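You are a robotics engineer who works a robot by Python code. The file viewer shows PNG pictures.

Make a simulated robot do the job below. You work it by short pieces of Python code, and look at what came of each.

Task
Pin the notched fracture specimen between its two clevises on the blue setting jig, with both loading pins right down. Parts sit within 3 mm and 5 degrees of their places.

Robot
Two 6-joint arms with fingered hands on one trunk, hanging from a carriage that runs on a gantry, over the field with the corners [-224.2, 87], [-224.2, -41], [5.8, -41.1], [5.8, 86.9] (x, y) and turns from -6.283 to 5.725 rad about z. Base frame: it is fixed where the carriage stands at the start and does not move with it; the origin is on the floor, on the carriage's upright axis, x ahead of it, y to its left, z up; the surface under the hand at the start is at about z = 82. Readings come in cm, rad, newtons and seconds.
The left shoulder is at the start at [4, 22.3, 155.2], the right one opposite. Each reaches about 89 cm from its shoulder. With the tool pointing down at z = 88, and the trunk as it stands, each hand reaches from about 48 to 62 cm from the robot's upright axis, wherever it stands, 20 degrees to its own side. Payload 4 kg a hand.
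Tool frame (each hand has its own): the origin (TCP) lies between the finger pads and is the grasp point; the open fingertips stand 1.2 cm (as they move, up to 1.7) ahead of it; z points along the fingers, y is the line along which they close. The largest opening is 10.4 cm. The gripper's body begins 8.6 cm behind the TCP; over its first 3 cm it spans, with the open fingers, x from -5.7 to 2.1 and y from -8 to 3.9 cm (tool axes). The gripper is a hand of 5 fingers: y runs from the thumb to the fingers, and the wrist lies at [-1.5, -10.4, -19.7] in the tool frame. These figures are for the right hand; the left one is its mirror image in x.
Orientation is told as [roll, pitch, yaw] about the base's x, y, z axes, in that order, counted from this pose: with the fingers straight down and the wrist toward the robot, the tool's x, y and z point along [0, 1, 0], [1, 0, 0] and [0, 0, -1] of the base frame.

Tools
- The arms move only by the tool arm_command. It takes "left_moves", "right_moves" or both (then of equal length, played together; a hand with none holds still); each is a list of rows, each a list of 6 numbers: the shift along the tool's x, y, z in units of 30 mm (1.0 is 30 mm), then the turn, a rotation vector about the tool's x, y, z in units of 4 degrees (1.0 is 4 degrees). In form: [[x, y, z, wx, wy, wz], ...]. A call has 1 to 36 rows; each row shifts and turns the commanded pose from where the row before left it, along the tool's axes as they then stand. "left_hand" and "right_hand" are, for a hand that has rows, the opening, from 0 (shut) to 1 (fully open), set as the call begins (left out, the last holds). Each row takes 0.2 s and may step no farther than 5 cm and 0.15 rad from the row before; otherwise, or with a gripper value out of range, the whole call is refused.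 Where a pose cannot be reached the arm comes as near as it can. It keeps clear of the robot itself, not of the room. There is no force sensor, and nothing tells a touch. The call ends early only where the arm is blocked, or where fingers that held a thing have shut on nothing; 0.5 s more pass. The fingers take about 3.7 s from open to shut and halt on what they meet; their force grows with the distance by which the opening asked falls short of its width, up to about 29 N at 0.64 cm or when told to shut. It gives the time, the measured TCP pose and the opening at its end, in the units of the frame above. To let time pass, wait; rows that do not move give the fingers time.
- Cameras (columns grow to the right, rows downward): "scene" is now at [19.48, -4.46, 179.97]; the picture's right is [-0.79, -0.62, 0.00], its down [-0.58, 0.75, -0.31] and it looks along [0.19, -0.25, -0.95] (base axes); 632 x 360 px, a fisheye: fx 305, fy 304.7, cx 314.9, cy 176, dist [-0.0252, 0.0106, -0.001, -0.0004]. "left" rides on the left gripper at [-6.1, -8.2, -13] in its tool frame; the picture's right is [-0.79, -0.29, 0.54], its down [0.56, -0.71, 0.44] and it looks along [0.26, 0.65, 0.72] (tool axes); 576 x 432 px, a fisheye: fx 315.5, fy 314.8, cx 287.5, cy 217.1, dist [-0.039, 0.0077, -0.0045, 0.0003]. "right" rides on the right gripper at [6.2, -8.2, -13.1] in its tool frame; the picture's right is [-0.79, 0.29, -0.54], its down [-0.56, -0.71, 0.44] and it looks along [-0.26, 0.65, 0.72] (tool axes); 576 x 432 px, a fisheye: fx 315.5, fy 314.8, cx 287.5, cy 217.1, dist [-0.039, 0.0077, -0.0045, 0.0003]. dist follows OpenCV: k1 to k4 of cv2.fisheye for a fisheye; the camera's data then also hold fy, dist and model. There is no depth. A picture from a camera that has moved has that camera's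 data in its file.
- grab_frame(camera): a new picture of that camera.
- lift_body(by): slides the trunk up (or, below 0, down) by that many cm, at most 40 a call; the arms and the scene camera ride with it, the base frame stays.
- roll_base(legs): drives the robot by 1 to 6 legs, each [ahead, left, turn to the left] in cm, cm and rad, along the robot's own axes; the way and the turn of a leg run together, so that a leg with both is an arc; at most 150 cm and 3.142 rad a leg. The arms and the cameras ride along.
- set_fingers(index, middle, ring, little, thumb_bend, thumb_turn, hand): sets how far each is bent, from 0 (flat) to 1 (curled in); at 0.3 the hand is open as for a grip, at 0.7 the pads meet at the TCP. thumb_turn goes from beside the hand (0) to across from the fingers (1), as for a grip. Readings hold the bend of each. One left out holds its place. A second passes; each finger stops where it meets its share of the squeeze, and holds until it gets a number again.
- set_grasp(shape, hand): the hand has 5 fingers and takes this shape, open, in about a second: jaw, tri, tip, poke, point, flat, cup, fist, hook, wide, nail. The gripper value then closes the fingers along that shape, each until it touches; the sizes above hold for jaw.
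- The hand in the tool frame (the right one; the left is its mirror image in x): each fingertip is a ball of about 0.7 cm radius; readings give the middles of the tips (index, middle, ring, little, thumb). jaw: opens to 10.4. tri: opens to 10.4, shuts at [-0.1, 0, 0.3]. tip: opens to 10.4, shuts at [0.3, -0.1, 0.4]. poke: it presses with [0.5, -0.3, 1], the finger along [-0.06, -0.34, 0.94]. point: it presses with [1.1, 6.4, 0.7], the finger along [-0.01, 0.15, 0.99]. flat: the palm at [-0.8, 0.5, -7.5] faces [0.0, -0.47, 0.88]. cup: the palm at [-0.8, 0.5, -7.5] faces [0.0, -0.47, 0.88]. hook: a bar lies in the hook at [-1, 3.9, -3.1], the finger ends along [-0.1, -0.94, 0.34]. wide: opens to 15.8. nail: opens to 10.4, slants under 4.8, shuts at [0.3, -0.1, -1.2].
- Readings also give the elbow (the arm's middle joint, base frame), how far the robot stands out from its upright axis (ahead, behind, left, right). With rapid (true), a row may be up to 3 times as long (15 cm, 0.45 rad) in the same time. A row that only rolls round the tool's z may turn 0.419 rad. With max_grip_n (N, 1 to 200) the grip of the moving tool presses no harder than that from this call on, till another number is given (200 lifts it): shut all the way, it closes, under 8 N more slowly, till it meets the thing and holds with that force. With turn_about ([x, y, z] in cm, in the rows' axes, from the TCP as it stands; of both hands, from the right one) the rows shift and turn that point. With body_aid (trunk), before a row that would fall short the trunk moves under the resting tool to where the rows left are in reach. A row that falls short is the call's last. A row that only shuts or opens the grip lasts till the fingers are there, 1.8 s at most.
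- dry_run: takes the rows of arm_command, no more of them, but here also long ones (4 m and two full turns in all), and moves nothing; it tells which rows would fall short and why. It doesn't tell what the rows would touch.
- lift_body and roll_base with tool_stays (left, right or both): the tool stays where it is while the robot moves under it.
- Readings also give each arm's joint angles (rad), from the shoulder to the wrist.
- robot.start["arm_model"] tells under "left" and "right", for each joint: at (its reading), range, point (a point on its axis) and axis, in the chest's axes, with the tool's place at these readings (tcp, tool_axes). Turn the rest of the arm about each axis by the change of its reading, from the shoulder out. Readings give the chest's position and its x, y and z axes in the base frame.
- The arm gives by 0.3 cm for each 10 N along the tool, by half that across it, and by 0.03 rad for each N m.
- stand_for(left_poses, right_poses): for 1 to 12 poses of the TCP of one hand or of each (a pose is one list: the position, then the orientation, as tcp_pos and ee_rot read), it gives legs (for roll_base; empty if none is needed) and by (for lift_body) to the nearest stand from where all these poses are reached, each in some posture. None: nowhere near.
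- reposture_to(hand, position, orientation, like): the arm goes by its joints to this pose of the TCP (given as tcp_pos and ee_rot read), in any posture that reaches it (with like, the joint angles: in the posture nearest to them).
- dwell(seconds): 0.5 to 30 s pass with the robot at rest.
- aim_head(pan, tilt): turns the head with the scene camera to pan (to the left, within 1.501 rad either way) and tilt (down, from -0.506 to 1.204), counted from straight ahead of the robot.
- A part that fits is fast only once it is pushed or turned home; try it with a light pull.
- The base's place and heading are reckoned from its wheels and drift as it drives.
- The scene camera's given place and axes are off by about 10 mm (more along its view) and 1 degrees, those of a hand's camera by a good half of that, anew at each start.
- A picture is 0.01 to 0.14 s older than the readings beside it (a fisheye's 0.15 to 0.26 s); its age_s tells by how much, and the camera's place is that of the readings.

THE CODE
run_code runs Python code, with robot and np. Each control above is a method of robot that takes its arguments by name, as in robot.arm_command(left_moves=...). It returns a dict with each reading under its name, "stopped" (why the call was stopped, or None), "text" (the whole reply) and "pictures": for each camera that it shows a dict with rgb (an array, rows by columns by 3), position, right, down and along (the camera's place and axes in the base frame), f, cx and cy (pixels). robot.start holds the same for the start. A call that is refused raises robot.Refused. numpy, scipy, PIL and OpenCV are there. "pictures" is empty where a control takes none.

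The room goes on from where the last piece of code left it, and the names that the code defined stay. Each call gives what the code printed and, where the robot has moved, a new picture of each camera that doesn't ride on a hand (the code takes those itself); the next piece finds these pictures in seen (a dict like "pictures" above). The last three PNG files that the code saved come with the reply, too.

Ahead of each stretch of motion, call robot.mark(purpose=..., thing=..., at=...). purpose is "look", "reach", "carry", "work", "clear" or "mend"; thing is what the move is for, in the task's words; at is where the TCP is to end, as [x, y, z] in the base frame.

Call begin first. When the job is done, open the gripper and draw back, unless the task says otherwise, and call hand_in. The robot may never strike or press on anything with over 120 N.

Request:
begin()

```text
The code runs in /workdir/runs/start0.
time: 0.0
left_tcp_pos: [62.16, -2.67, 98.17]
left_ee_rot: [0.0, 0.0, -0.001]
left_finger_gap: 10.37
left_shape: jaw
left_bend: [0.3, 0.3, 0.3, 0.3, 0.3, 0.98]
left_fingertips: [[-1.11, 5.84, 0.32], [1.01, 5.89, 0.36], [3.1, 5.92, -0.01], [5.55, 5.5, -1.77], [0.0, -5.88, 0.21]]
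left_joint angles: [0.616, -0.293, 0.0, 0.663, 2.669, 0.689, -2.775]
left_elbow: [25.8, 12.13, 130.19]
right_tcp_pos: [34.72, -38.56, 114.82]
right_ee_rot: [-0.001, 0.001, -0.002]
right_finger_gap: 10.34
right_shape: jaw
right_bend: [0.3, 0.3, 0.3, 0.3, 0.3, 0.98]
right_fingertips: [[1.11, 5.77, 0.32], [-1.04, 5.98, 0.44], [-3.08, 5.88, 0.02], [-5.49, 5.56, -1.83], [0.02, -5.98, 0.23]]
right_joint angles: [-0.721, 1.108, 0.0, 2.314, 0.243, -0.85, 0.937]
right_elbow: [-3.77, -52.97, 141.56]
trunk travel left (down, up): [-72.5, 7.5]
robot x, y, heading: [0.75, -0.03, 0.005]
stands out: [69.8, 11.6, 29.2, 61.2]
chest position: [-0.04, 0.04, 155.16]
chest axes: [[1.0, 0.0, 0.0], [0.0, 1.0, 0.0], [0.0, 0.0, 1.0]]
head pan, tilt: [-0.908, 1.253]
at 0 s; pictures: scene
```

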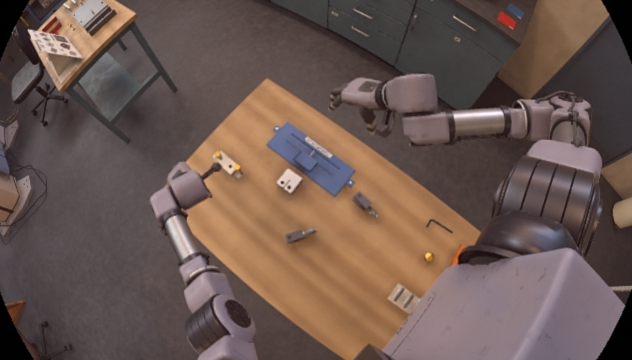

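```python
import cv2, json
from PIL import Image
print(robot.start.keys())
for k,v in robot.start.items():
    if k not in('pictures','text'): print(k, v)
def save(p,name,scale=1,crop=None):
    im=p['rgb'] if isinstance(p,dict) else p
    if crop: im=im[crop[1]:crop[3],crop[0]:crop[2]]
    im=cv2.resize(im,None,fx=scale,fy=scale,interpolation=cv2.INTER_CUBIC)
    Image.fromarray(im).save(name)
P={}
for c in ['scene','left','right']:
    r=robot.grab_frame(camera=c)
    P[c]=r['pictures'][c]
    print({k:v for k,v in P[c].items() if k!='rgb'})
save(P['scene'],'s.png',4,(170,70,490,340))
save(P['left'],'l.png',2)
save(P['right'],'r.png',2)
```

```text
dict_keys(['stopped', 'text', 'time', 'left_tcp_pos', 'left_ee_rot', 'left_finger_gap', 'left_shape', 'left_bend', 'left_fingertips', 'left_joint angles', 'left_elbow', 'right_tcp_pos', 'right_ee_rot', 'right_finger_gap', 'right_shape', 'right_bend', 'right_fingertips', 'right_joint angles', 'right_elbow', 'trunk travel left (down, up)', 'robot x, y, heading', 'stands out', 'chest position', 'chest axes', 'head pan, tilt', 'pictures', 'arm_model'])
stopped None
time 0.0
left_tcp_pos [62.16, -2.67, 98.17]
left_ee_rot [0.0, 0.0, -0.001]
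left_finger_gap 10.37
left_shape jaw
left_bend [0.3, 0.3, 0.3, 0.3, 0.3, 0.98]
left_fingertips [[-1.11, 5.84, 0.32], [1.01, 5.89, 0.36], [3.1, 5.92, -0.01], [5.55, 5.5, -1.77], [0.0, -5.88, 0.21]]
left_joint angles [0.616, -0.293, 0.0, 0.663, 2.669, 0.689, -2.775]
left_elbow [25.8, 12.13, 130.19]
right_tcp_pos [34.72, -38.56, 114.82]
right_ee_rot [-0.001, 0.001, -0.002]
right_finger_gap 10.34
right_shape jaw
right_bend [0.3, 0.3, 0.3, 0.3, 0.3, 0.98]
right_fingertips [[1.11, 5.77, 0.32], [-1.04, 5.98, 0.44], [-3.08, 5.88, 0.02], [-5.49, 5.56, -1.83], [0.02, -5.98, 0.23]]
right_joint angles [-0.721, 1.108, 0.0, 2.314, 0.243, -0.85, 0.937]
right_elbow [-3.77, -52.97, 141.56]
trunk travel left (down, up) [-72.5, 7.5]
robot x, y, heading [0.75, -0.03, 0.005]
stands out [69.8, 11.6, 29.2, 61.2]
chest position [-0.04, 0.04, 155.16]
chest axes [[1.0, 0.0, 0.0], [0.0, 1.0, 0.0], [0.0, 0.0, 1.0]]
head pan, tilt [-0.908, 1.253]
arm_model {'left': {'at': [0.61593, -0.29391, 0.0, 0.6634, 2.66843, 0.68853, -2.7742], 'range': [[-1.15192, 2.96706], [-0.40143, 2.56563], [0.0, 0.0], [0.03491, 2.51327], [-2.86234, 2.86234], [-2.00713, 2.00713], [-3.00197, 3.00197]], 'point': [[4.0, 15.24, 0.0], [4.0, 22.3, 0.0], [9.71, 19.31, -8.06], [25.5, 12.33, -25.14], [33.86, 9.53, -30.54], [51.77, -1.1, -37.35], [55.08, -1.1, -41.74]], 'axis': [[0.0, -1.0, 0.0], [0.8163, 0.0, 0.5777], [0.0, 0.0, 0.0], [-0.1673, -0.9571, 0.2365], [-0.9383, 0.2282, 0.2598], [0.2869, 0.9333, 0.2161], [-0.6018, 0.0, 0.7986]], 'slides': [False, False, False, False, False, False, False], 'tcp': [62.21, -2.6, -57.07], 'tool_axes': [[0.0001, 1.0, 0.0], [1.0, -0.0001, 0.0], [0.0, 0.0, -1.0]]}, 'right': {'at': [-0.72152, 1.10776, 0.0, 2.31431, 0.24312, -0.84998, 0.93724], 'range': [[-1.15192, 2.96706], [-0.40143, 2.56563], [0.0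, 0.0], [0.03491, 2.51327], [-2.86234, 2.86234], [-2.00713, 2.00713], [-3.00197, 3.00197]], 'point': [[4.0, -15.23, 0.0], [4.0, -22.3, 0.0], [0.95, -31.54, -3.46], [-3.88, -53.09, -13.54], [4.44, -49.1, -18.2], [24.27, -40.08, -20.61], [27.58, -40.08, -25.0]], 'axis': [[0.0, -1.0, 0.0], [-0.7508, 0.0, 0.6605], [0.0, 0.0, 0.0], [0.591, -0.4466, 0.6718], [0.7524, 0.6056, -0.2593], [0.6437, -0.592, 0.4849], [0.6018, 0.0002, -0.7986]], 'slides': [False, False, False, False, False, False, False], 'tcp': [34.71, -38.58, -40.34], 'tool_axes': [[-0.0001, 1.0, 0.0001], [1.0, 0.0001, 0.0], [0.0, 0.0001, -1.0]]}}
{'position': array([ 19.48,  -4.46, 179.97]), 'right': array([-0.7882, -0.6154,  0.    ]), 'down': array([-0.5846,  0.7488, -0.3124]), 'along': array([ 0.1922, -0.2463, -0.9499]), 'f': 305.0, 'cx': 314.9, 'cy': 176.0, 'fy': 304.7, 'dist': array([-0.0252,  0.0106, -0.001 , -0.0004]), 'model': 'fisheye', 'age_s': 0.201}
{'position': array([ 54.15,  -8.8 , 111.1 ]), 'right': array([-0.2883, -0.7887, -0.543 ]), 'down': array([-0.7064,  0.558 , -0.4355]), 'along': array([ 0.6464,  0.2579, -0.718 ]), 'f': 315.5, 'cx': 287.5, 'cy': 217.1, 'fy': 314.8, 'dist': array([-0.039 ,  0.0077, -0.0045,  0.0003]), 'model': 'fisheye', 'age_s': 0.179}
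{'position': array([ 26.39, -32.48, 127.97]), 'right': array([ 0.2877, -0.7891,  0.5428]), 'down': array([-0.7057, -0.5578, -0.437 ]), 'along': array([ 0.6476, -0.2573, -0.7173]), 'f': 315.5, 'cx': 287.5, 'cy': 217.1, 'fy': 314.8, 'dist': array([-0.039 ,  0.0077, -0.0045,  0.0003]), 'model': 'fisheye', 'age_s': 0.214}
at 0 s; pictures: s.png, l.png, r.png
```

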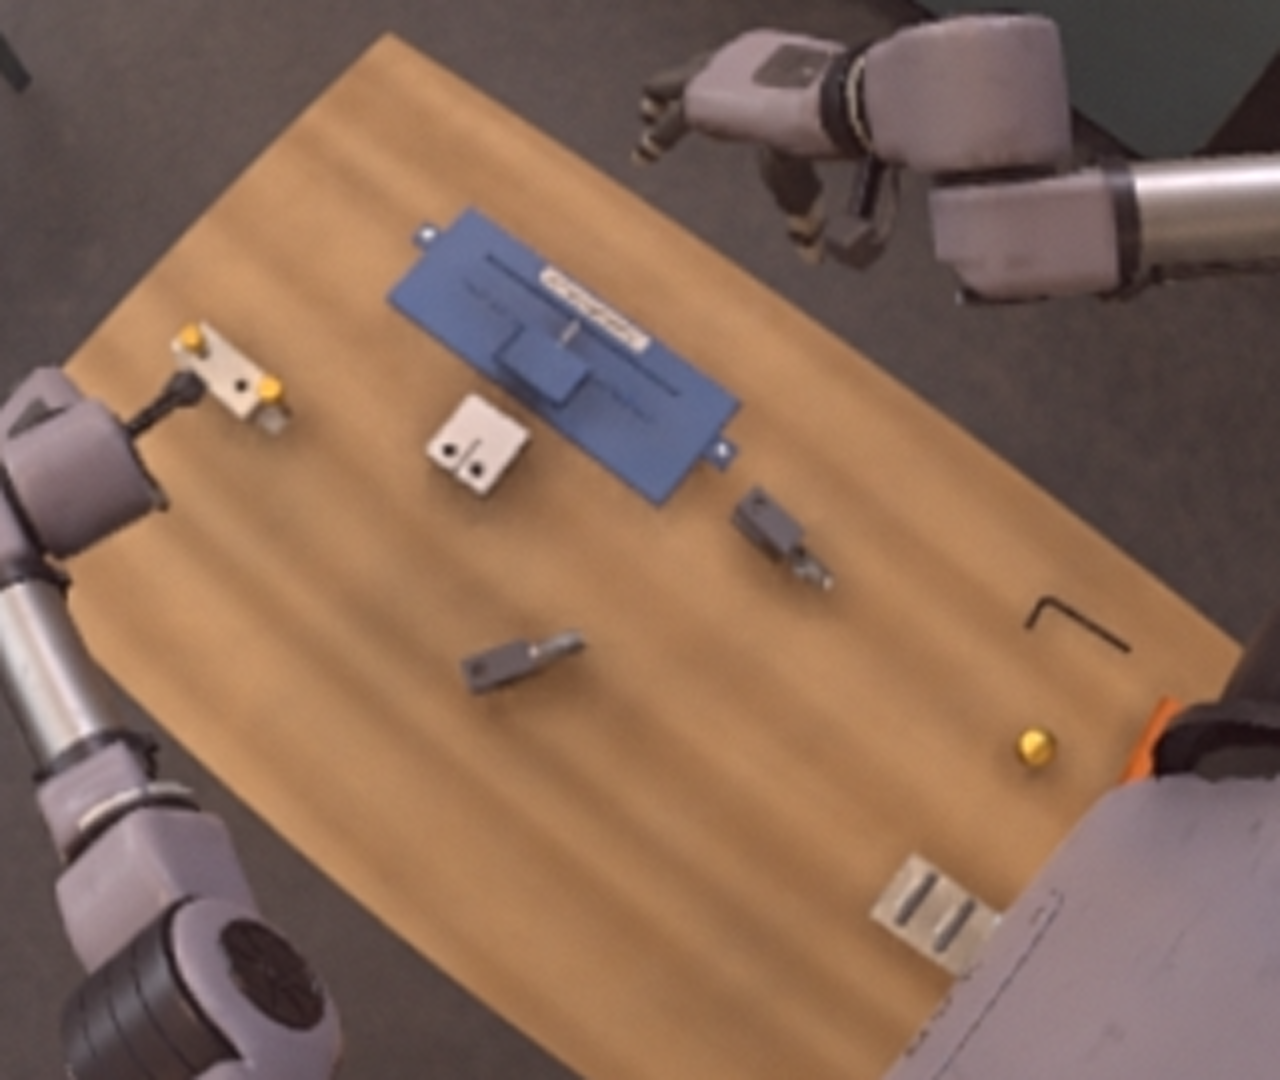

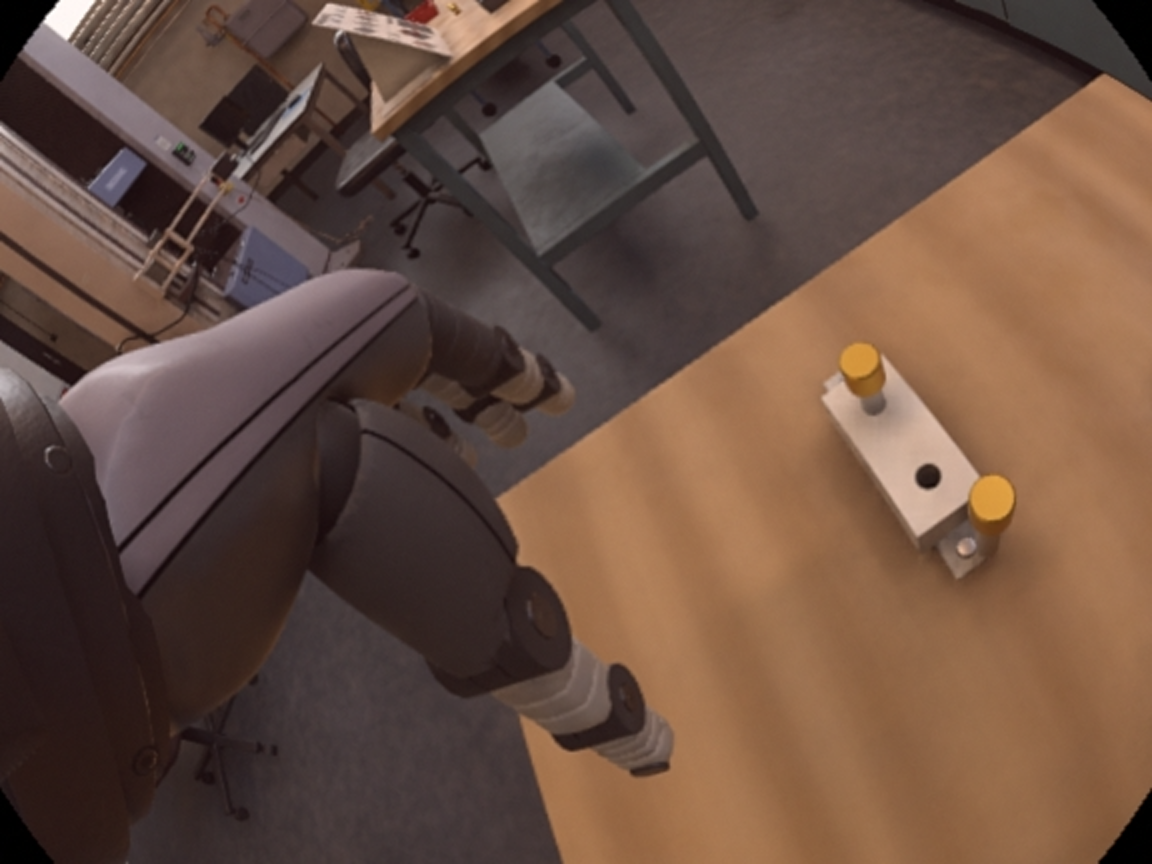

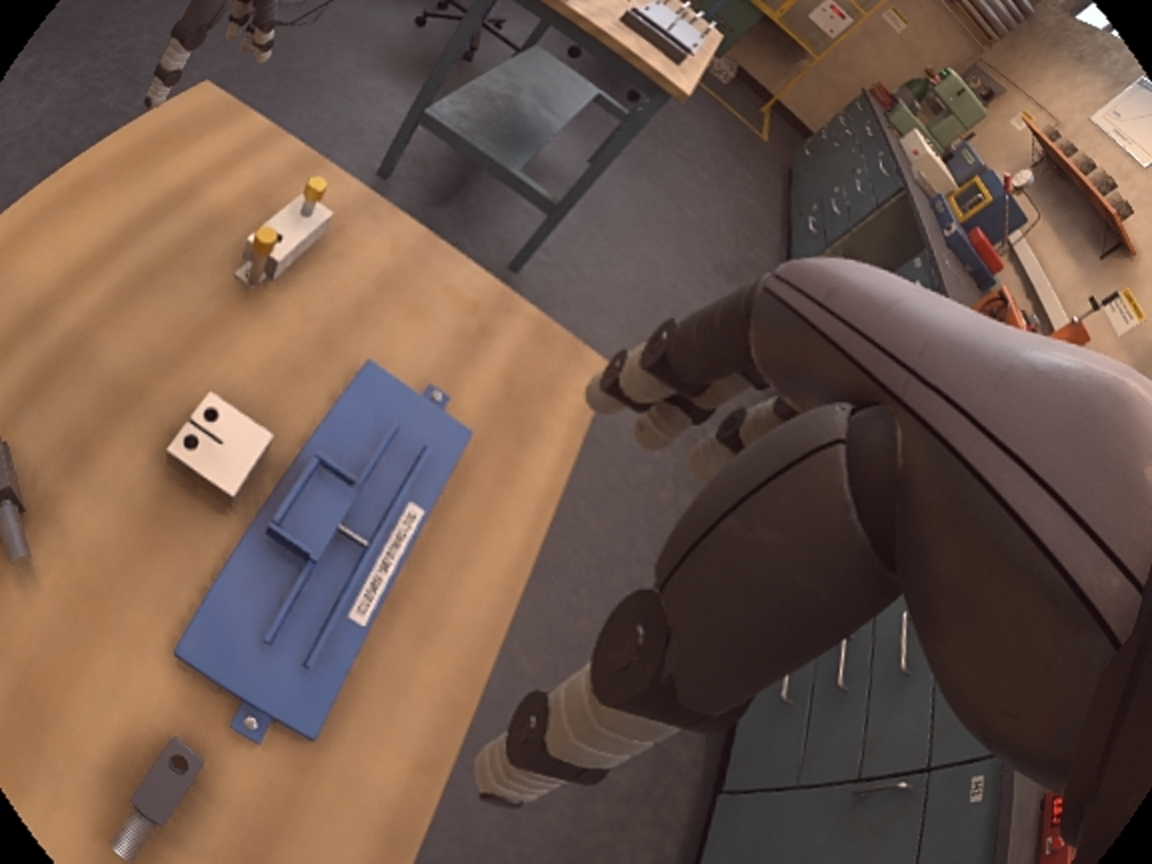

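```python
def ray(p,u,v):
    K=np.array([[p['f'],0,p['cx']],[0,p['fy'],p['cy']],[0,0,1.]])
    xd=(u-p['cx'])/p['f']; yd=(v-p['cy'])/p['fy']
    td=np.hypot(xd,yd); t=td; k=p['dist']
    for i in range(20):
        t=td/(1+k[0]*t**2+k[1]*t**4+k[2]*t**6+k[3]*t**8)
    s=np.sin(t)/max(td,1e-9)
    d=xd*s*np.array(p['right'])+yd*s*np.array(p['down'])+np.cos(t)*np.array(p['along'])
    return d/np.linalg.norm(d)
def onz(p,u,v,z):
    d=ray(p,u,v);o=np.array(p['position']);return o+d*(z-o[2])/d[2]
def proj(p,X):
    X=np.asarray(X,float)-np.array(p['position'])
    x=X@np.array(p['right']);y=X@np.array(p['down']);z=X@np.array(p['along'])
    r=np.hypot(x,y);t=np.arctan2(r,z);k=p['dist']
    td=t*(1+k[0]*t**2+k[1]*t**4+k[2]*t**6+k[3]*t**8)
    s=td/np.maximum(r,1e-9)
    return np.stack([p['cx']+p['f']*x*s,p['cy']+p['fy']*y*s],-1)
def tri(obs):
    A=np.zeros((3,3));b=np.zeros(3)
    for p,u,v in obs:
        d=ray(p,u,v);M=np.eye(3)-np.outer(d,d);A+=M;b+=M@np.array(p['position'])
    X=np.linalg.solve(A,b)
    return X,[np.round(proj(p,X)-[u,v],1) for p,u,v in obs]
def ortho(p,x0,x1,y0,y1,z,s=30,name=None,grid=5):
    # picture: x to the right, y up
    xs=x0+(np.arange(int((x1-x0)*s))+.5)/s; ys=y1-(np.arange(int((y1-y0)*s))+.5)/s
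    X,Y=np.meshgrid(xs,ys);uv=proj(p,np.stack([X,Y,np.full_like(X,z)],-1)).astype(np.float32)
    im=cv2.remap(p['rgb'],uv[...,0],uv[...,1],cv2.INTER_CUBIC)
    if grid:
        for x in np.arange(np.ceil(x0/grid)*grid,x1,grid):
            for y in np.arange(np.ceil(y0/grid)*grid,y1,grid):
                cv2.drawMarker(im,(int((x-x0)*s),int((y1-y)*s)),(0,255,0),cv2.MARKER_CROSS,6,1)
            cv2.putText(im,'%g'%x,(int((x-x0)*s)-8,12),0,.4,(0,255,0))
        for y in np.arange(np.ceil(y0/grid)*grid,y1,grid):
            cv2.putText(im,'%g'%y,(0,int((y1-y)*s)+4),0,.4,(0,255,0))
    if name: Image.fromarray(im).save(name)
    return im
save(P['right'],'r.png',5,(70,170,260,380))
ortho(P['right'],20,70,-48,-8,82,26,'o1.png')
ortho(P['scene'],20,70,-48,-8,82,26,'o2.png')
```

```text
at 0 s; pictures: r.png, o1.png, o2.png
```

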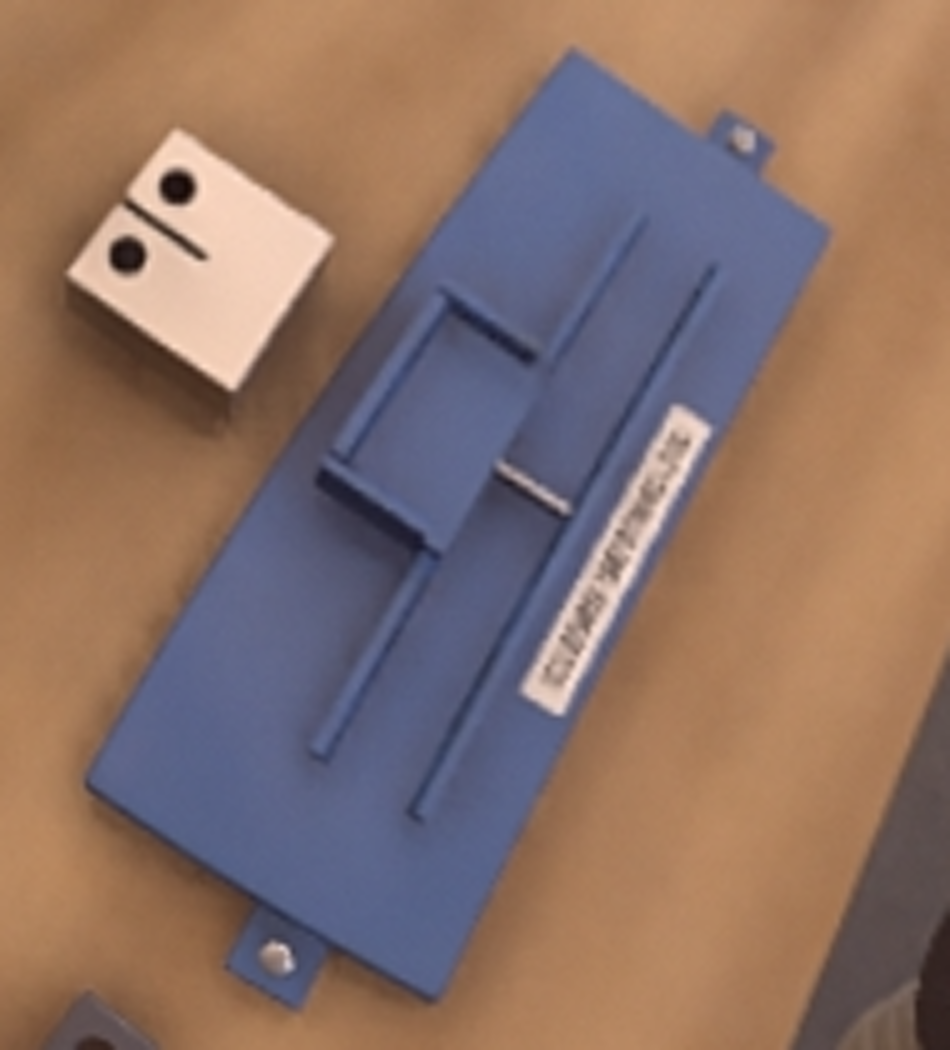

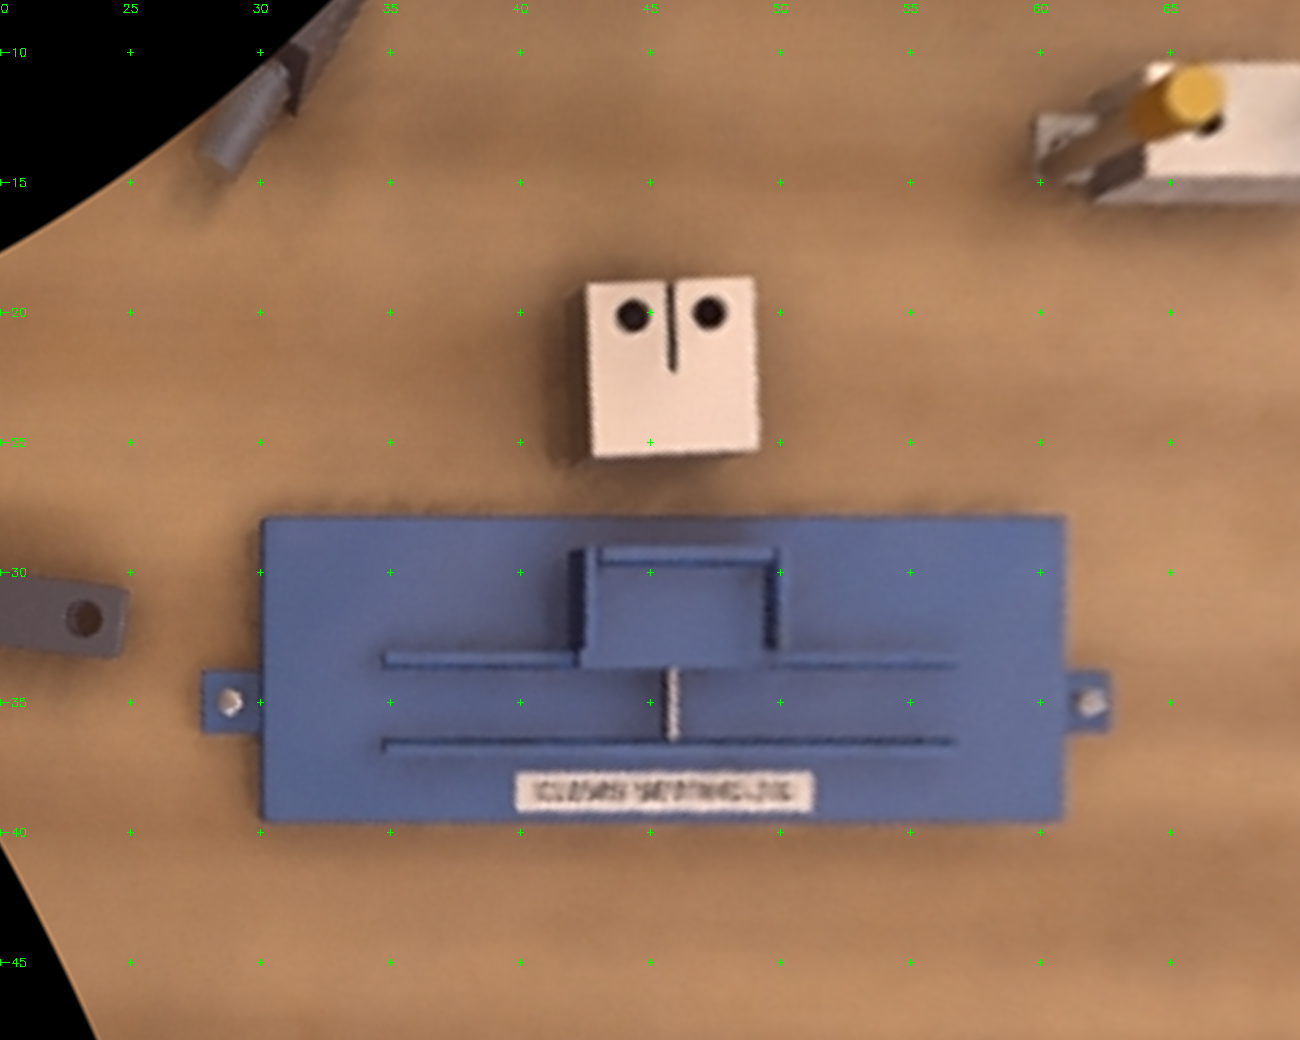

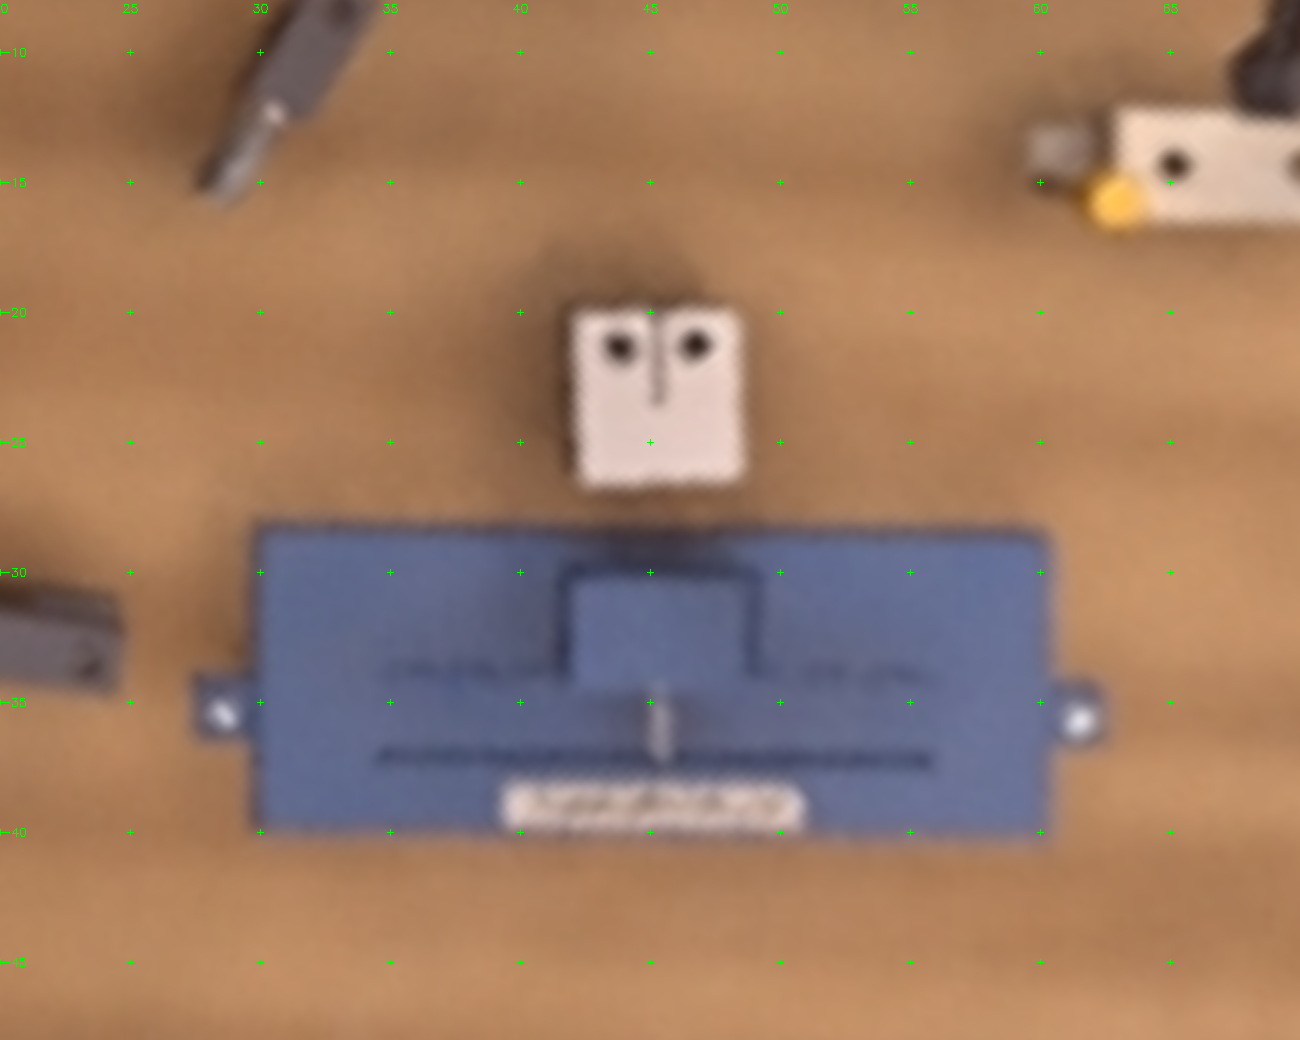

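```python
save(P['left'],'l.png',7,(395,155,530,300))
save(P['right'],'r.png',10,(100,75,185,155))
ortho(P['scene'],-15,90,-55,20,82,13,'o2.png')
```

```text
at 0 s; pictures: l.png, r.png, o2.png
```

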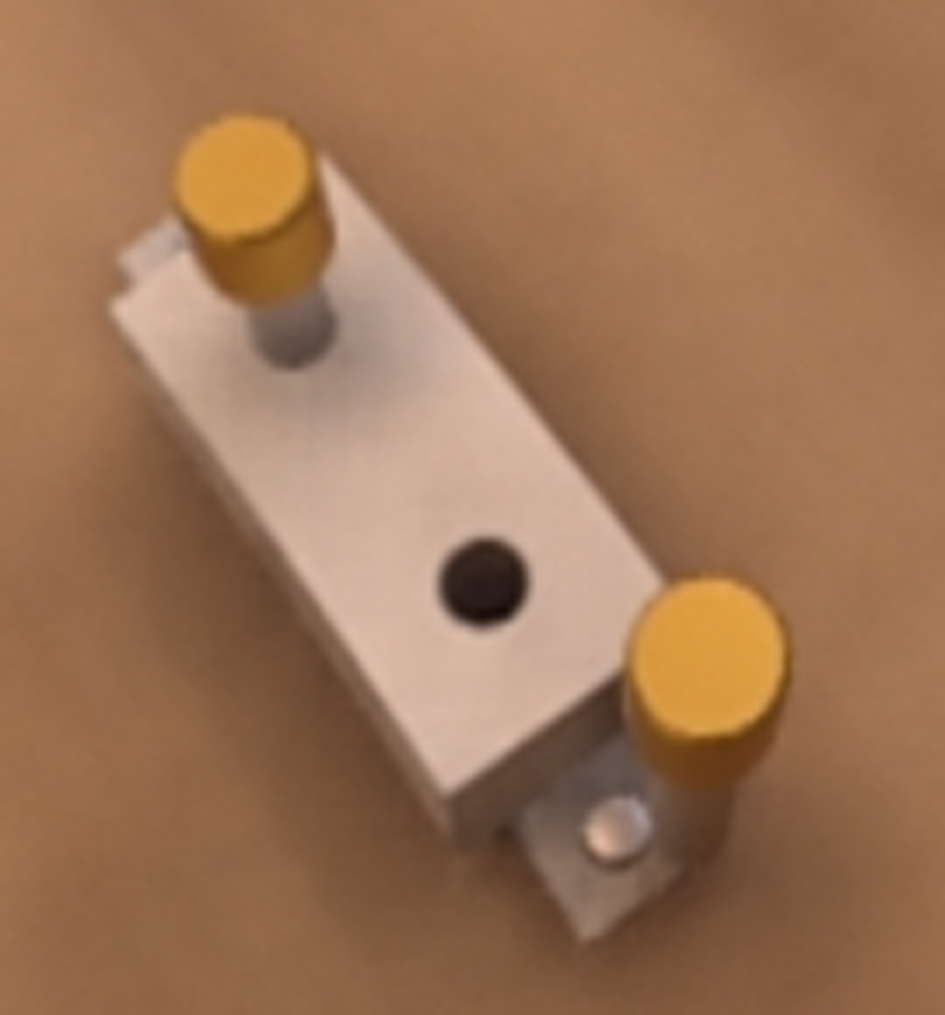

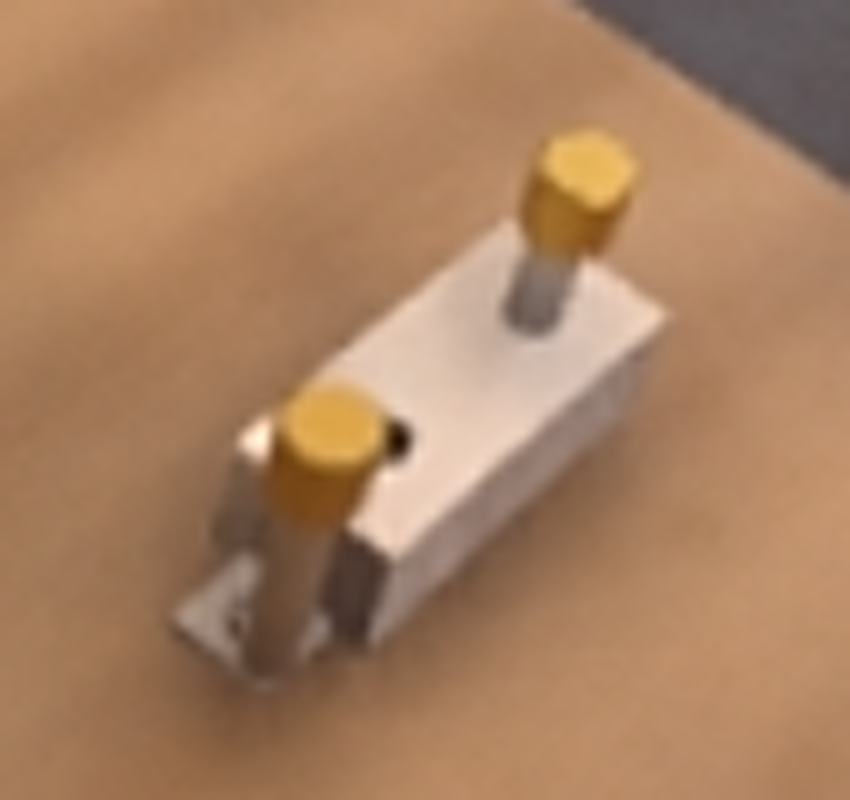

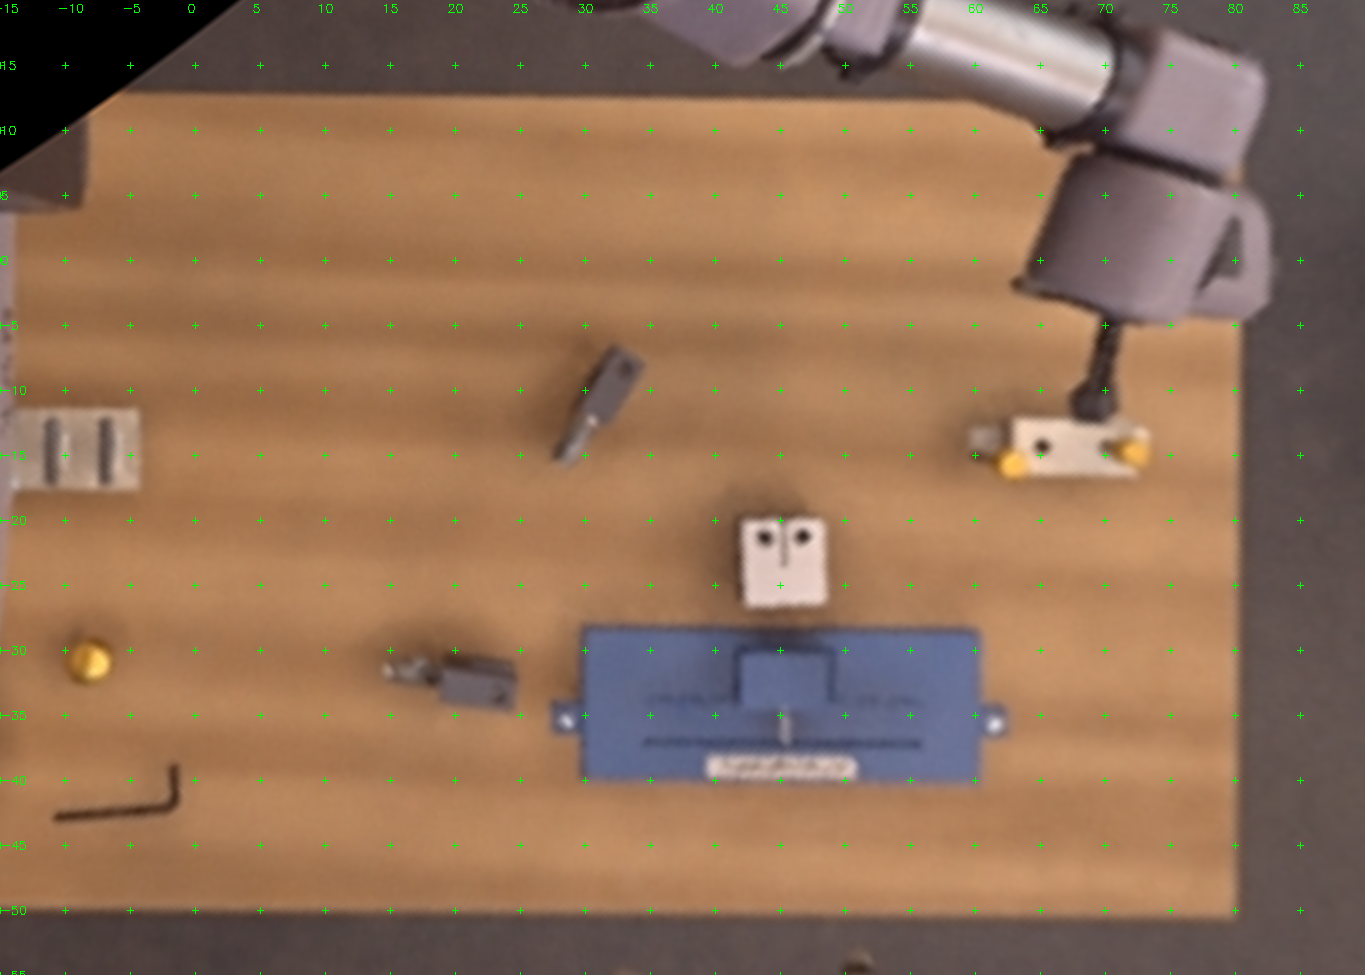

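```python
L=lambda u,v:(P['left'],395+(u+.5)/7-.5,155+(v+.5)/7-.5)
Rr=lambda u,v:(P['right'],100+(u+.5)/10-.5,75+(v+.5)/10-.5)
print('pin far top',tri([L(244,176),Rr(587,168)]))
print('pin near top',tri([L(709,657),Rr(334,425)]))
print('block corner',tri([L(450,793),Rr(236,441)]))
print('block corner far',tri([L(324,153),Rr(670,315)]))
print('hole',tri([L(484,583),Rr(385,441)]))
print('tab corner',tri([L(588,943),Rr(170,617)]))
from scipy.spatial.transform import Rotation as Ro
from scipy.optimize import least_squares
AM=robot.start['arm_model']
R0=np.array([[0,1,0],[1,0,0],[0,0,-1.]]).T
def Rof(rpy): return Ro.from_euler('xyz',rpy).as_matrix()@R0
def rpyof(R): return Ro.from_matrix(R@R0.T).as_euler('xyz')
def fk(h,q,pts=False):
    m=AM[h];R=np.eye(3);t=np.zeros(3);J=[]
    for i in range(7):
        a=np.array(m['axis'][i]);p=np.array(m['point'][i])
        J.append((R@p+t,R@a))
        if np.linalg.norm(a)<.5: continue
        Ri=cv2.Rodrigues(a/np.linalg.norm(a)*(q[i]-m['at'][i]))[0]
        t=t+R@(p-Ri@p);R=R@Ri
    X=R@np.array(m['tcp'])+t;RR=R@np.array(m['tool_axes']).T
    return (X,RR,J) if pts else (X,RR)
def ik(h,X,R,q0,chest=(0,0,155.16),hd=0):
    Rz=Ro.from_euler('z',hd).as_matrix()
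    X=Rz.T@(np.array(X,float)-chest);R=Rz.T@R
    q=np.array(q0,float);rg=np.array(AM[h]['range'])
    for it in range(60):
        x,r,J=fk(h,q,True)
        e=np.r_[X-x,20*cv2.Rodrigues(R@r.T)[0].ravel()]
        if np.linalg.norm(e)<.01:break
        Jm=np.array([np.r_[np.cross(a,x-p),20*a] for p,a in J]).T
        dq=Jm.T@np.linalg.solve(Jm@Jm.T+.3*np.eye(6),e)
        dq*=min(1,.4/np.abs(dq).max())
        q=np.clip(q+dq,rg[:,0],rg[:,1])
    return q,np.linalg.norm(e)
d2r=np.pi/180
def sweep(h,wps,q0,chest,hd=0,n=8,verbose=True):
    q=np.array(q0);worst=0;rg=np.array(AM[h]['range']);mm=9;sing=9
    for a,b in zip(wps[:-1],wps[1:]):
        a=np.array(a,float);b=np.array(b,float);w=0
        for s in np.linspace(0,1,n+1)[1:]:
            c=a+(b-a)*s
            q,e=ik(h,c[:3],Rof([0,0,c[3]*d2r]),q,chest,hd);w=max(w,e)
            mg=np.minimum(q-rg[:,0],rg[:,1]-q);mg[2]=9;mm=min(mm,mg.min());sing=min(sing,abs(q[5]))
        worst=max(worst,w)
        if verbose: print(b,np.round(q,2),round(w,2))
    return worst,mm,sing
wr=[[34.7,-38.5,114.8,0],[45,-23,95,90],[45,-23,84,90],[45,-23,90,90],[45,-33,90,-90],[45,-33,85,-90],[20,-31,95,-97],[20,-31,85,-97],[40,-35,86,-90],[31,-10,95,-32],[31,-10,85,-32],[55,-35,92,90],[49,-35,86,90],[60,-15,90,90],[44,-35,95,90],[69,-14,90,90],[46,-35,90,90]]
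for ch in [(0,0,155.16),(0,-20,155.16),(0,-20,148)]:
    print(ch);print(sweep('right',wr,robot.start['right_joint angles'],ch))
```

```text
pin far top (array([ 68.75016184, -13.74685946,  88.63676767]), [array([-0.2, -1.8]), array([-0.7,  0.4])])
pin near top (array([ 60.40378012, -14.55103129,  88.44099325]), [array([ 0.1, -0.3]), array([-0.1,  0. ])])
block corner (array([ 62.00207478, -11.76498125,  84.70126627]), [array([0. , 0.2]), array([ 0.1, -0. ])])
block corner far (array([ 70.83968325, -15.75954013,  84.68239218]), [array([-0.2, -1.7]), array([-0.7,  0.4])])
hole (array([ 64.16292795, -13.7307615 ,  84.49609454]), [array([ 0.1, -0.7]), array([-0.3,  0.1])])
tab corner (array([ 59.86942565, -12.51465295,  82.13426249]), [array([-0.1,  0.7]), array([ 0.3, -0.1])])
(0, 0, 155.16)
[ 45. -23.  95.  90.] [ 0.28  0.13  0.    1.23  0.77 -1.55 -1.64] 0.01
[ 45. -23.  84.  90.] [ 0.57  0.1   0.    0.39  0.8  -1.16 -2.03] 2.17
[ 45. -23.  90.  90.] [ 0.36  0.11  0.    0.95  0.76 -1.41 -1.78] 0.42
[ 45. -33.  90. -90.] [ 0.24 -0.08  0.    0.87 -0.77 -1.24  1.9 ] 0.01
[ 45. -33.  85. -90.] [ 0.37 -0.06  0.    0.47 -0.84 -1.05  2.11] 0.0
[ 20. -31.  95. -97.] [-0.5  -0.21  0.    1.73 -0.86 -1.35  1.85] 0.01
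[ 20. -31.  85. -97.] [-0.38 -0.14  0.    1.3  -0.87 -1.16  2.11] 0.0
[ 40. -35.  86. -90.] [ 0.14 -0.04  0.    0.86 -0.77 -1.14  1.96] 0.0
[ 31. -10.  95. -32.] [-0.47 -0.4   0.    1.57 -1.2  -0.61  0.96] 9.98
[ 31. -10.  85. -32.] [-0.31 -0.38  0.    1.09 -1.47 -0.55  1.57] 8.61
[ 55. -35.  92.  90.] [ 0.61  0.26  0.    0.68  0.82 -1.49 -1.92] 5.55
[ 49. -35.  86.  90.] [ 0.48  0.26  0.    0.68  0.86 -1.4  -1.99] 5.46
[ 60. -15.  90.  90.] [ 0.62 -0.03  0.    0.68  0.59 -1.25 -1.69] 5.97
[ 44. -35.  95.  90.] [ 1.04  0.46  0.    0.03 -1.95  1.12 -3.  ] 83.48
[ 69. -14.  90.  90.] [ 1.77  0.2   0.    0.03 -1.41  1.94 -3.  ] 99.52
[ 46. -35.  90.  90.] [ 1.29  0.47  0.    0.03 -1.7   1.13 -3.  ] 93.45
(np.float64(99.51733056124206), np.float64(0.0), np.float64(0.42231929762436543))
(0, -20, 155.16)
[ 45. -23.  95.  90.] [ 0.28 -0.29  0.    1.18  0.37 -1.43 -1.54] 4.45
[ 45. -23.  84.  90.] [ 0.6  -0.21  0.    0.3   0.57 -0.91 -1.8 ] 6.56
[ 45. -23.  90.  90.] [ 0.36 -0.25  0.    0.91  0.43 -1.25 -1.62] 0.62
[ 45. -33.  90. -90.] [ 0.36 -0.39  0.    0.54 -1.05 -1.31  2.24] 0.27
[ 45. -33.  85. -90.] [ 0.61 -0.34  0.    0.03 -1.05 -1.11  2.56] 9.42
[ 20. -31.  95. -97.] [-0.53 -0.4   0.    1.53 -1.46 -1.22  2.04] 16.53
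[ 20. -31.  85. -97.] [-0.33 -0.4   0.    1.03 -1.31 -1.2   2.39] 15.31
[ 40. -35.  86. -90.] [ 0.23 -0.36  0.    0.59 -1.09 -1.24  2.27] 6.05
[ 31. -10.  95. -32.] [-0.46 -0.4   0.    1.27 -1.92 -0.67  1.44] 27.54
[ 31. -10.  85. -32.] [-0.08 -0.4   0.    0.54 -1.94 -0.84  2.05] 26.25
[ 55. -35.  92.  90.] [ 0.92 -0.02  0.    0.03  0.71 -1.06 -1.93] 11.59
[ 49. -35.  86.  90.] [ 0.8  -0.02  0.    0.03  0.76 -0.98 -2.03] 1.84
[ 60. -15.  90.  90.] [ 0.92 -0.27  0.    0.03  0.45 -0.84 -1.52] 10.34
[ 44. -35.  95.  90.] [ 2.97 -0.4   0.    0.03  1.73 -1.76 -3.  ] 134.43
[ 69. -14.  90.  90.] [ 2.97 -0.4   0.    0.03  1.61 -1.64 -3.  ] 139.94
[ 46. -35.  90.  90.] [ 2.97 -0.4   0.    0.03  1.49 -1.88 -3.  ] 138.95
(np.float64(139.93519859907994), np.float64(0.0), np.float64(0.3734669403815498))
(0, -20, 148)
[ 45. -23.  95.  90.] [ 0.25 -0.34  0.    1.45  0.31 -1.65 -1.46] 9.33
[ 45. -23.  84.  90.] [ 0.33 -0.26  0.    0.98  0.42 -1.3  -1.6 ] 0.0
[ 45. -23.  90.  90.] [ 0.26 -0.3   0.    1.27  0.35 -1.5  -1.51] 0.0
[ 45. -33.  90. -90.] [ 0.23 -0.4   0.    0.96 -1.1  -1.47  1.98] 6.67
[ 45. -33.  85. -90.] [ 0.31 -0.4   0.    0.69 -1.06 -1.37  2.15] 3.72
[ 20. -31.  95. -97.] [-0.64 -0.4   0.    1.79 -1.7  -1.1   1.83] 24.14
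[ 20. -31.  85. -97.] [-0.48 -0.4   0.    1.4  -1.4  -1.23  2.14] 22.74
[ 40. -35.  86. -90.] [ 0.09 -0.4   0.    1.02 -1.11 -1.38  2.01] 12.71
[ 31. -10.  95. -32.] [-0.64 -0.4   0.    1.59 -2.06 -0.47  1.13] 33.77
[ 31. -10.  85. -32.] [-0.37 -0.4   0.    1.11 -1.9  -0.72  1.59] 32.89
[ 55. -35.  92.  90.] [ 0.62 -0.03  0.    0.85  0.62 -1.47 -1.62] 21.49
[ 49. -35.  86.  90.] [ 0.44 -0.03  0.    0.95  0.62 -1.41 -1.67] 0.01
[ 60. -15.  90.  90.] [ 0.81 -0.31  0.    0.43  0.38 -1.12 -1.43] 6.07
[ 44. -35.  95.  90.] [ 0.2  -0.05  0.    1.58  0.61 -1.74 -1.44] 3.08
[ 69. -14.  90.  90.] [ 0.75 -0.29  0.    0.64  0.33 -1.13 -1.35] 11.63
[ 46. -35.  90.  90.] [ 2.97 -0.4   0.    0.03  1.76 -1.78 -3.  ] 134.55
(np.float64(134.54790004837332), np.float64(0.0), np.float64(0.4672789642889663))
at 0 s; pictures: none, as the robot has not moved
```

```python
keys=[[45,-23,97,90],[45,-23,83.5,90],[45,-28,92,0],[45,-33,92,-90],[45,-33,85,-90],[20,-31,93,-97],[20,-31,84,-97],[40,-35,85,-90],[31,-10,94,-32],[31,-10,84,-32],[43,-22,94,30],[55,-35,92,90],[55,-35,85,90],[60.4,-14.5,95,60],[60.4,-14.5,87.5,60],[44,-35,95,90],[69,-14,87.5,60],[69,-14,95,60],[46,-35,88,90]]
rg=np.array(AM['right']['range'])
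def evalst(ch,hd,vb=False):
    m=9
    for k in keys:
        s=k[3]/90
        q,e=ik('right',k[:3],Rof([0,0,k[3]*d2r]),[.2,.1,0,1.2,.8*s,-1.2,-1.7*s],ch,hd)
        mg=np.minimum(q-rg[:,0],rg[:,1]-q);mg[2]=9;mg[3]-=.3
        mm=min(mg.min(),abs(q[5])-.2) if e<.05 else -e
        if vb: print(k,np.round(q,2),round(mm,2))
        m=min(m,mm)
        if m<0 and not vb: break
    return m
res=[]
for x in [0,4]:
  for y in [0,5,10,15]:
    for z in [155,151,148,145]:
      for hd in [0,.15,.3]:
        res.append((round(evalst((x,y,z),hd),3),x,y,z,hd))
res.sort(reverse=True);print(res[:25])
print([r for r in res if r[4]==0][:10])
```

```text
[(np.float64(-0.068), 4, 15, 151, 0), (np.float64(-0.086), 4, 10, 145, 0.3), (np.float64(-0.194), 0, 10, 145, 0.3), (np.float64(-0.531), 0, 5, 155, 0.15), (np.float64(-0.532), 0, 15, 148, 0), (np.float64(-0.652), 4, 15, 155, 0.3), (np.float64(-0.704), 0, 10, 155, 0.3), (np.float64(-0.731), 0, 5, 151, 0.3), (np.float64(-1.122), 4, 10, 148, 0.15), (np.float64(-1.215), 4, 15, 145, 0.3), (np.float64(-1.352), 0, 15, 151, 0.15), (np.float64(-1.366), 4, 5, 155, 0.15), (np.float64(-1.41), 4, 5, 155, 0.3), (np.float64(-1.468), 0, 10, 145, 0.15), (np.float64(-1.548), 0, 10, 151, 0), (np.float64(-1.826), 4, 10, 151, 0.3), (np.float64(-2.008), 0, 0, 155, 0), (np.float64(-2.031), 4, 5, 151, 0.3), (np.float64(-2.043), 4, 15, 155, 0.15), (np.float64(-2.118), 0, 0, 155, 0.3), (np.float64(-2.137), 4, 10, 155, 0), (np.float64(-2.292), 4, 10, 151, 0), (np.float64(-2.315), 0, 5, 148, 0.3), (np.float64(-2.91), 0, 10, 155, 0.15), (np.float64(-3.048), 0, 5, 155, 0)]
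[(np.float64(-0.068), 4, 15, 151, 0), (np.float64(-0.532), 0, 15, 148, 0), (np.float64(-1.548), 0, 10, 151, 0), (np.float64(-2.008), 0, 0, 155, 0), (np.float64(-2.137), 4, 10, 155, 0), (np.float64(-2.292), 4, 10, 151, 0), (np.float64(-3.048), 0, 5, 155, 0), (np.float64(-3.64), 0, 15, 151, 0), (np.float64(-3.668), 0, 10, 148, 0), (np.float64(-4.209), 4, 15, 155, 0)]
at 0 s; pictures: none, as the robot has not moved
```

```python
def rv(a):
    th=np.linalg.norm(a)
    if th<1e-12: return np.eye(3)
    k=a/th;K=np.array([[0,-k[2],k[1]],[k[2],0,-k[0]],[-k[1],k[0],0]])
    return np.eye(3)+np.sin(th)*K+(1-np.cos(th))*K@K
q=np.array([.2,.1,0,1.2,.8,-1.2,-1.7])
x,r,J=fk('right',q,True)
for i in range(7):
    q2=q.copy();q2[i]+=1e-3;x2,r2=fk('right',q2)
    print(np.round((x2-x)*1e3,2),np.round(np.cross(J[i][1],x-J[i][0]),2),np.round(Ro.from_matrix(r2@r.T).as_rotvec()*1e3,2),np.round(J[i][1],2))
evalst((4,10,148),0,True)
```

```text
[64.37  0.   43.09] [64.39  0.   43.05] [-0. -1.  0.] [ 0. -1.  0.]
[  0.17 -71.66  -0.85] [  0.18 -71.66  -0.89] [-0.98 -0.   -0.2 ] [-0.98  0.   -0.2 ]
[0. 0. 0.] [-0.  0.  0.] [0. 0. 0.] [0. 0. 0.]
[30.83  2.64 33.05] [30.85  2.64 33.03] [-0.02 -0.99  0.1 ] [-0.02 -1.    0.1 ]
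[ 1.81 22.35  5.8 ] [ 1.81 22.35  5.78] [ 0.99 -0.04 -0.17] [ 0.99 -0.04 -0.17]
[21.34 -5.32  1.79] [21.34 -5.32  1.78] [-0.14 -0.76 -0.64] [-0.14 -0.76 -0.64]
[-3.4   1.78  0.22] [-3.4   1.78  0.22] [ 0.26  0.59 -0.76] [ 0.26  0.59 -0.76]
[45, -23, 97, 90] [ 0.12  0.47  0.    1.62  1.12 -1.69 -1.45] 0.31
[45, -23, 83.5, 90] [ 0.27  0.31  0.    1.03  0.95 -1.47 -1.85] 0.54
[45, -28, 92, 0] [-0.23  0.36  0.    1.76  0.29 -0.87  0.09] 0.45
[45, -33, 92, -90] [ 0.05  0.13  0.    1.42 -0.52 -1.48  1.62] 0.53
[45, -33, 85, -90] [ 0.1   0.11  0.    1.13 -0.57 -1.27  1.75] 0.51
[20, -31, 93, -97] [-0.67  0.13  0.    2.   -0.53 -1.49  1.85] 0.21
[20, -31, 84, -97] [-0.57  0.09  0.    1.65 -0.59 -1.26  1.98] 0.5
[40, -35, 85, -90] [-0.05  0.16  0.    1.29 -0.51 -1.28  1.74] 0.56
[31, -10, 94, -32] [-0.61 -0.4   0.    2.   -0.75 -0.74  0.5 ] -4.94
[31, -10, 84, -32] [-0.53 -0.32  0.    1.59 -0.94 -0.58  1.  ] 0.08
[43, -22, 94, 30] [-0.25  0.39  0.    1.91  0.65 -1.04 -0.47] 0.31
[55, -35, 92, 90] [ 0.64  0.44  0.    0.69  0.95 -1.66 -1.99] -3.19
[55, -35, 85, 90] [ 0.7   0.39  0.    0.43  0.88 -1.55 -2.17] -8.54
[60.4, -14.5, 95, 60] [ 0.45  0.14  0.    1.2   0.71 -1.36 -1.14] 0.54
[60.4, -14.5, 87.5, 60] [ 0.54  0.12  0.    0.81  0.75 -1.14 -1.34] 0.48
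[44, -35, 95, 90] [ 0.21  0.65  0.    1.27  1.27 -1.65 -1.73] 0.35
[69, -14, 87.5, 60] [ 0.8   0.09  0.    0.43  0.7  -1.03 -1.39] -5.05
[69, -14, 95, 60] [ 0.88  0.1   0.    0.47  0.71 -1.12 -1.36] -0.62
[46, -35, 88, 90] [ 0.46  0.51  0.    0.74  1.06 -1.56 -2.04] 0.41
at 0 s; pictures: none, as the robot has not moved
```

```python
for q3 in [0.03,.2,.4,.5,.6,.8,1.0,1.2]:
    x,r,J=fk('right',[.2,.1,0,q3,0,0,0],True);print(q3,np.linalg.norm(J[5][0]-J[1][0]))
def evalst(ch,hd,vb=False,keys=keys,h='right'):
    m=9
    for k in keys:
        s=(k[3]-hd/d2r)/90
        q,e=ik(h,k[:3],Rof([0,0,k[3]*d2r]),[.2,.1,0,1.4,.8*s,-1.2,-1.7*s],ch,hd)
        mg=np.minimum(q-rg[:,0],rg[:,1]-q);mg[2]=9;mg[3]=min(q[3]-.7,rg[3,1]-q[3])
        mm=min(mg.min(),abs(q[5])-.2) if e<.05 else -e
        if vb: print(k,np.round(q,2),round(mm,2))
        m=min(m,mm)
        if m<0 and not vb: break
    return m
res=[]
for x in [0,4]:
  for y in [5,10,15,20]:
    for z in [148,145,142,139]:
      for hd in [-.15,0,.15,.3]:
        res.append((round(float(evalst((x,y,z),hd)),3),x,y,z,hd))
res.sort(reverse=True);print(res[:15])
```

```text
0.03 65.68606010553091
0.2 65.88062729710813
0.4 65.50783578519224
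0.5 65.0784711579763
0.6 64.48847116472568
0.8 62.83310469229167
1.0 60.558958345526214
1.2 57.68981872372691
[(-0.006, 0, 15, 142, -0.15), (-0.03, 0, 10, 145, -0.15), (-0.057, 4, 20, 145, 0.3), (-0.067, 4, 20, 139, 0), (-0.083, 0, 20, 139, -0.15), (-0.086, 4, 10, 145, 0.3), (-0.091, 0, 15, 139, 0.3), (-0.113, 4, 20, 148, 0), (-0.113, 4, 5, 139, 0.3), (-0.125, 0, 20, 148, 0.3), (-0.134, 0, 10, 139, 0.3), (-0.162, 4, 20, 145, -0.15), (-0.17, 0, 5, 148, -0.15), (-0.194, 0, 10, 145, 0.3), (-0.263, 0, 20, 139, 0.3)]
at 0 s; pictures: none, as the robot has not moved
```

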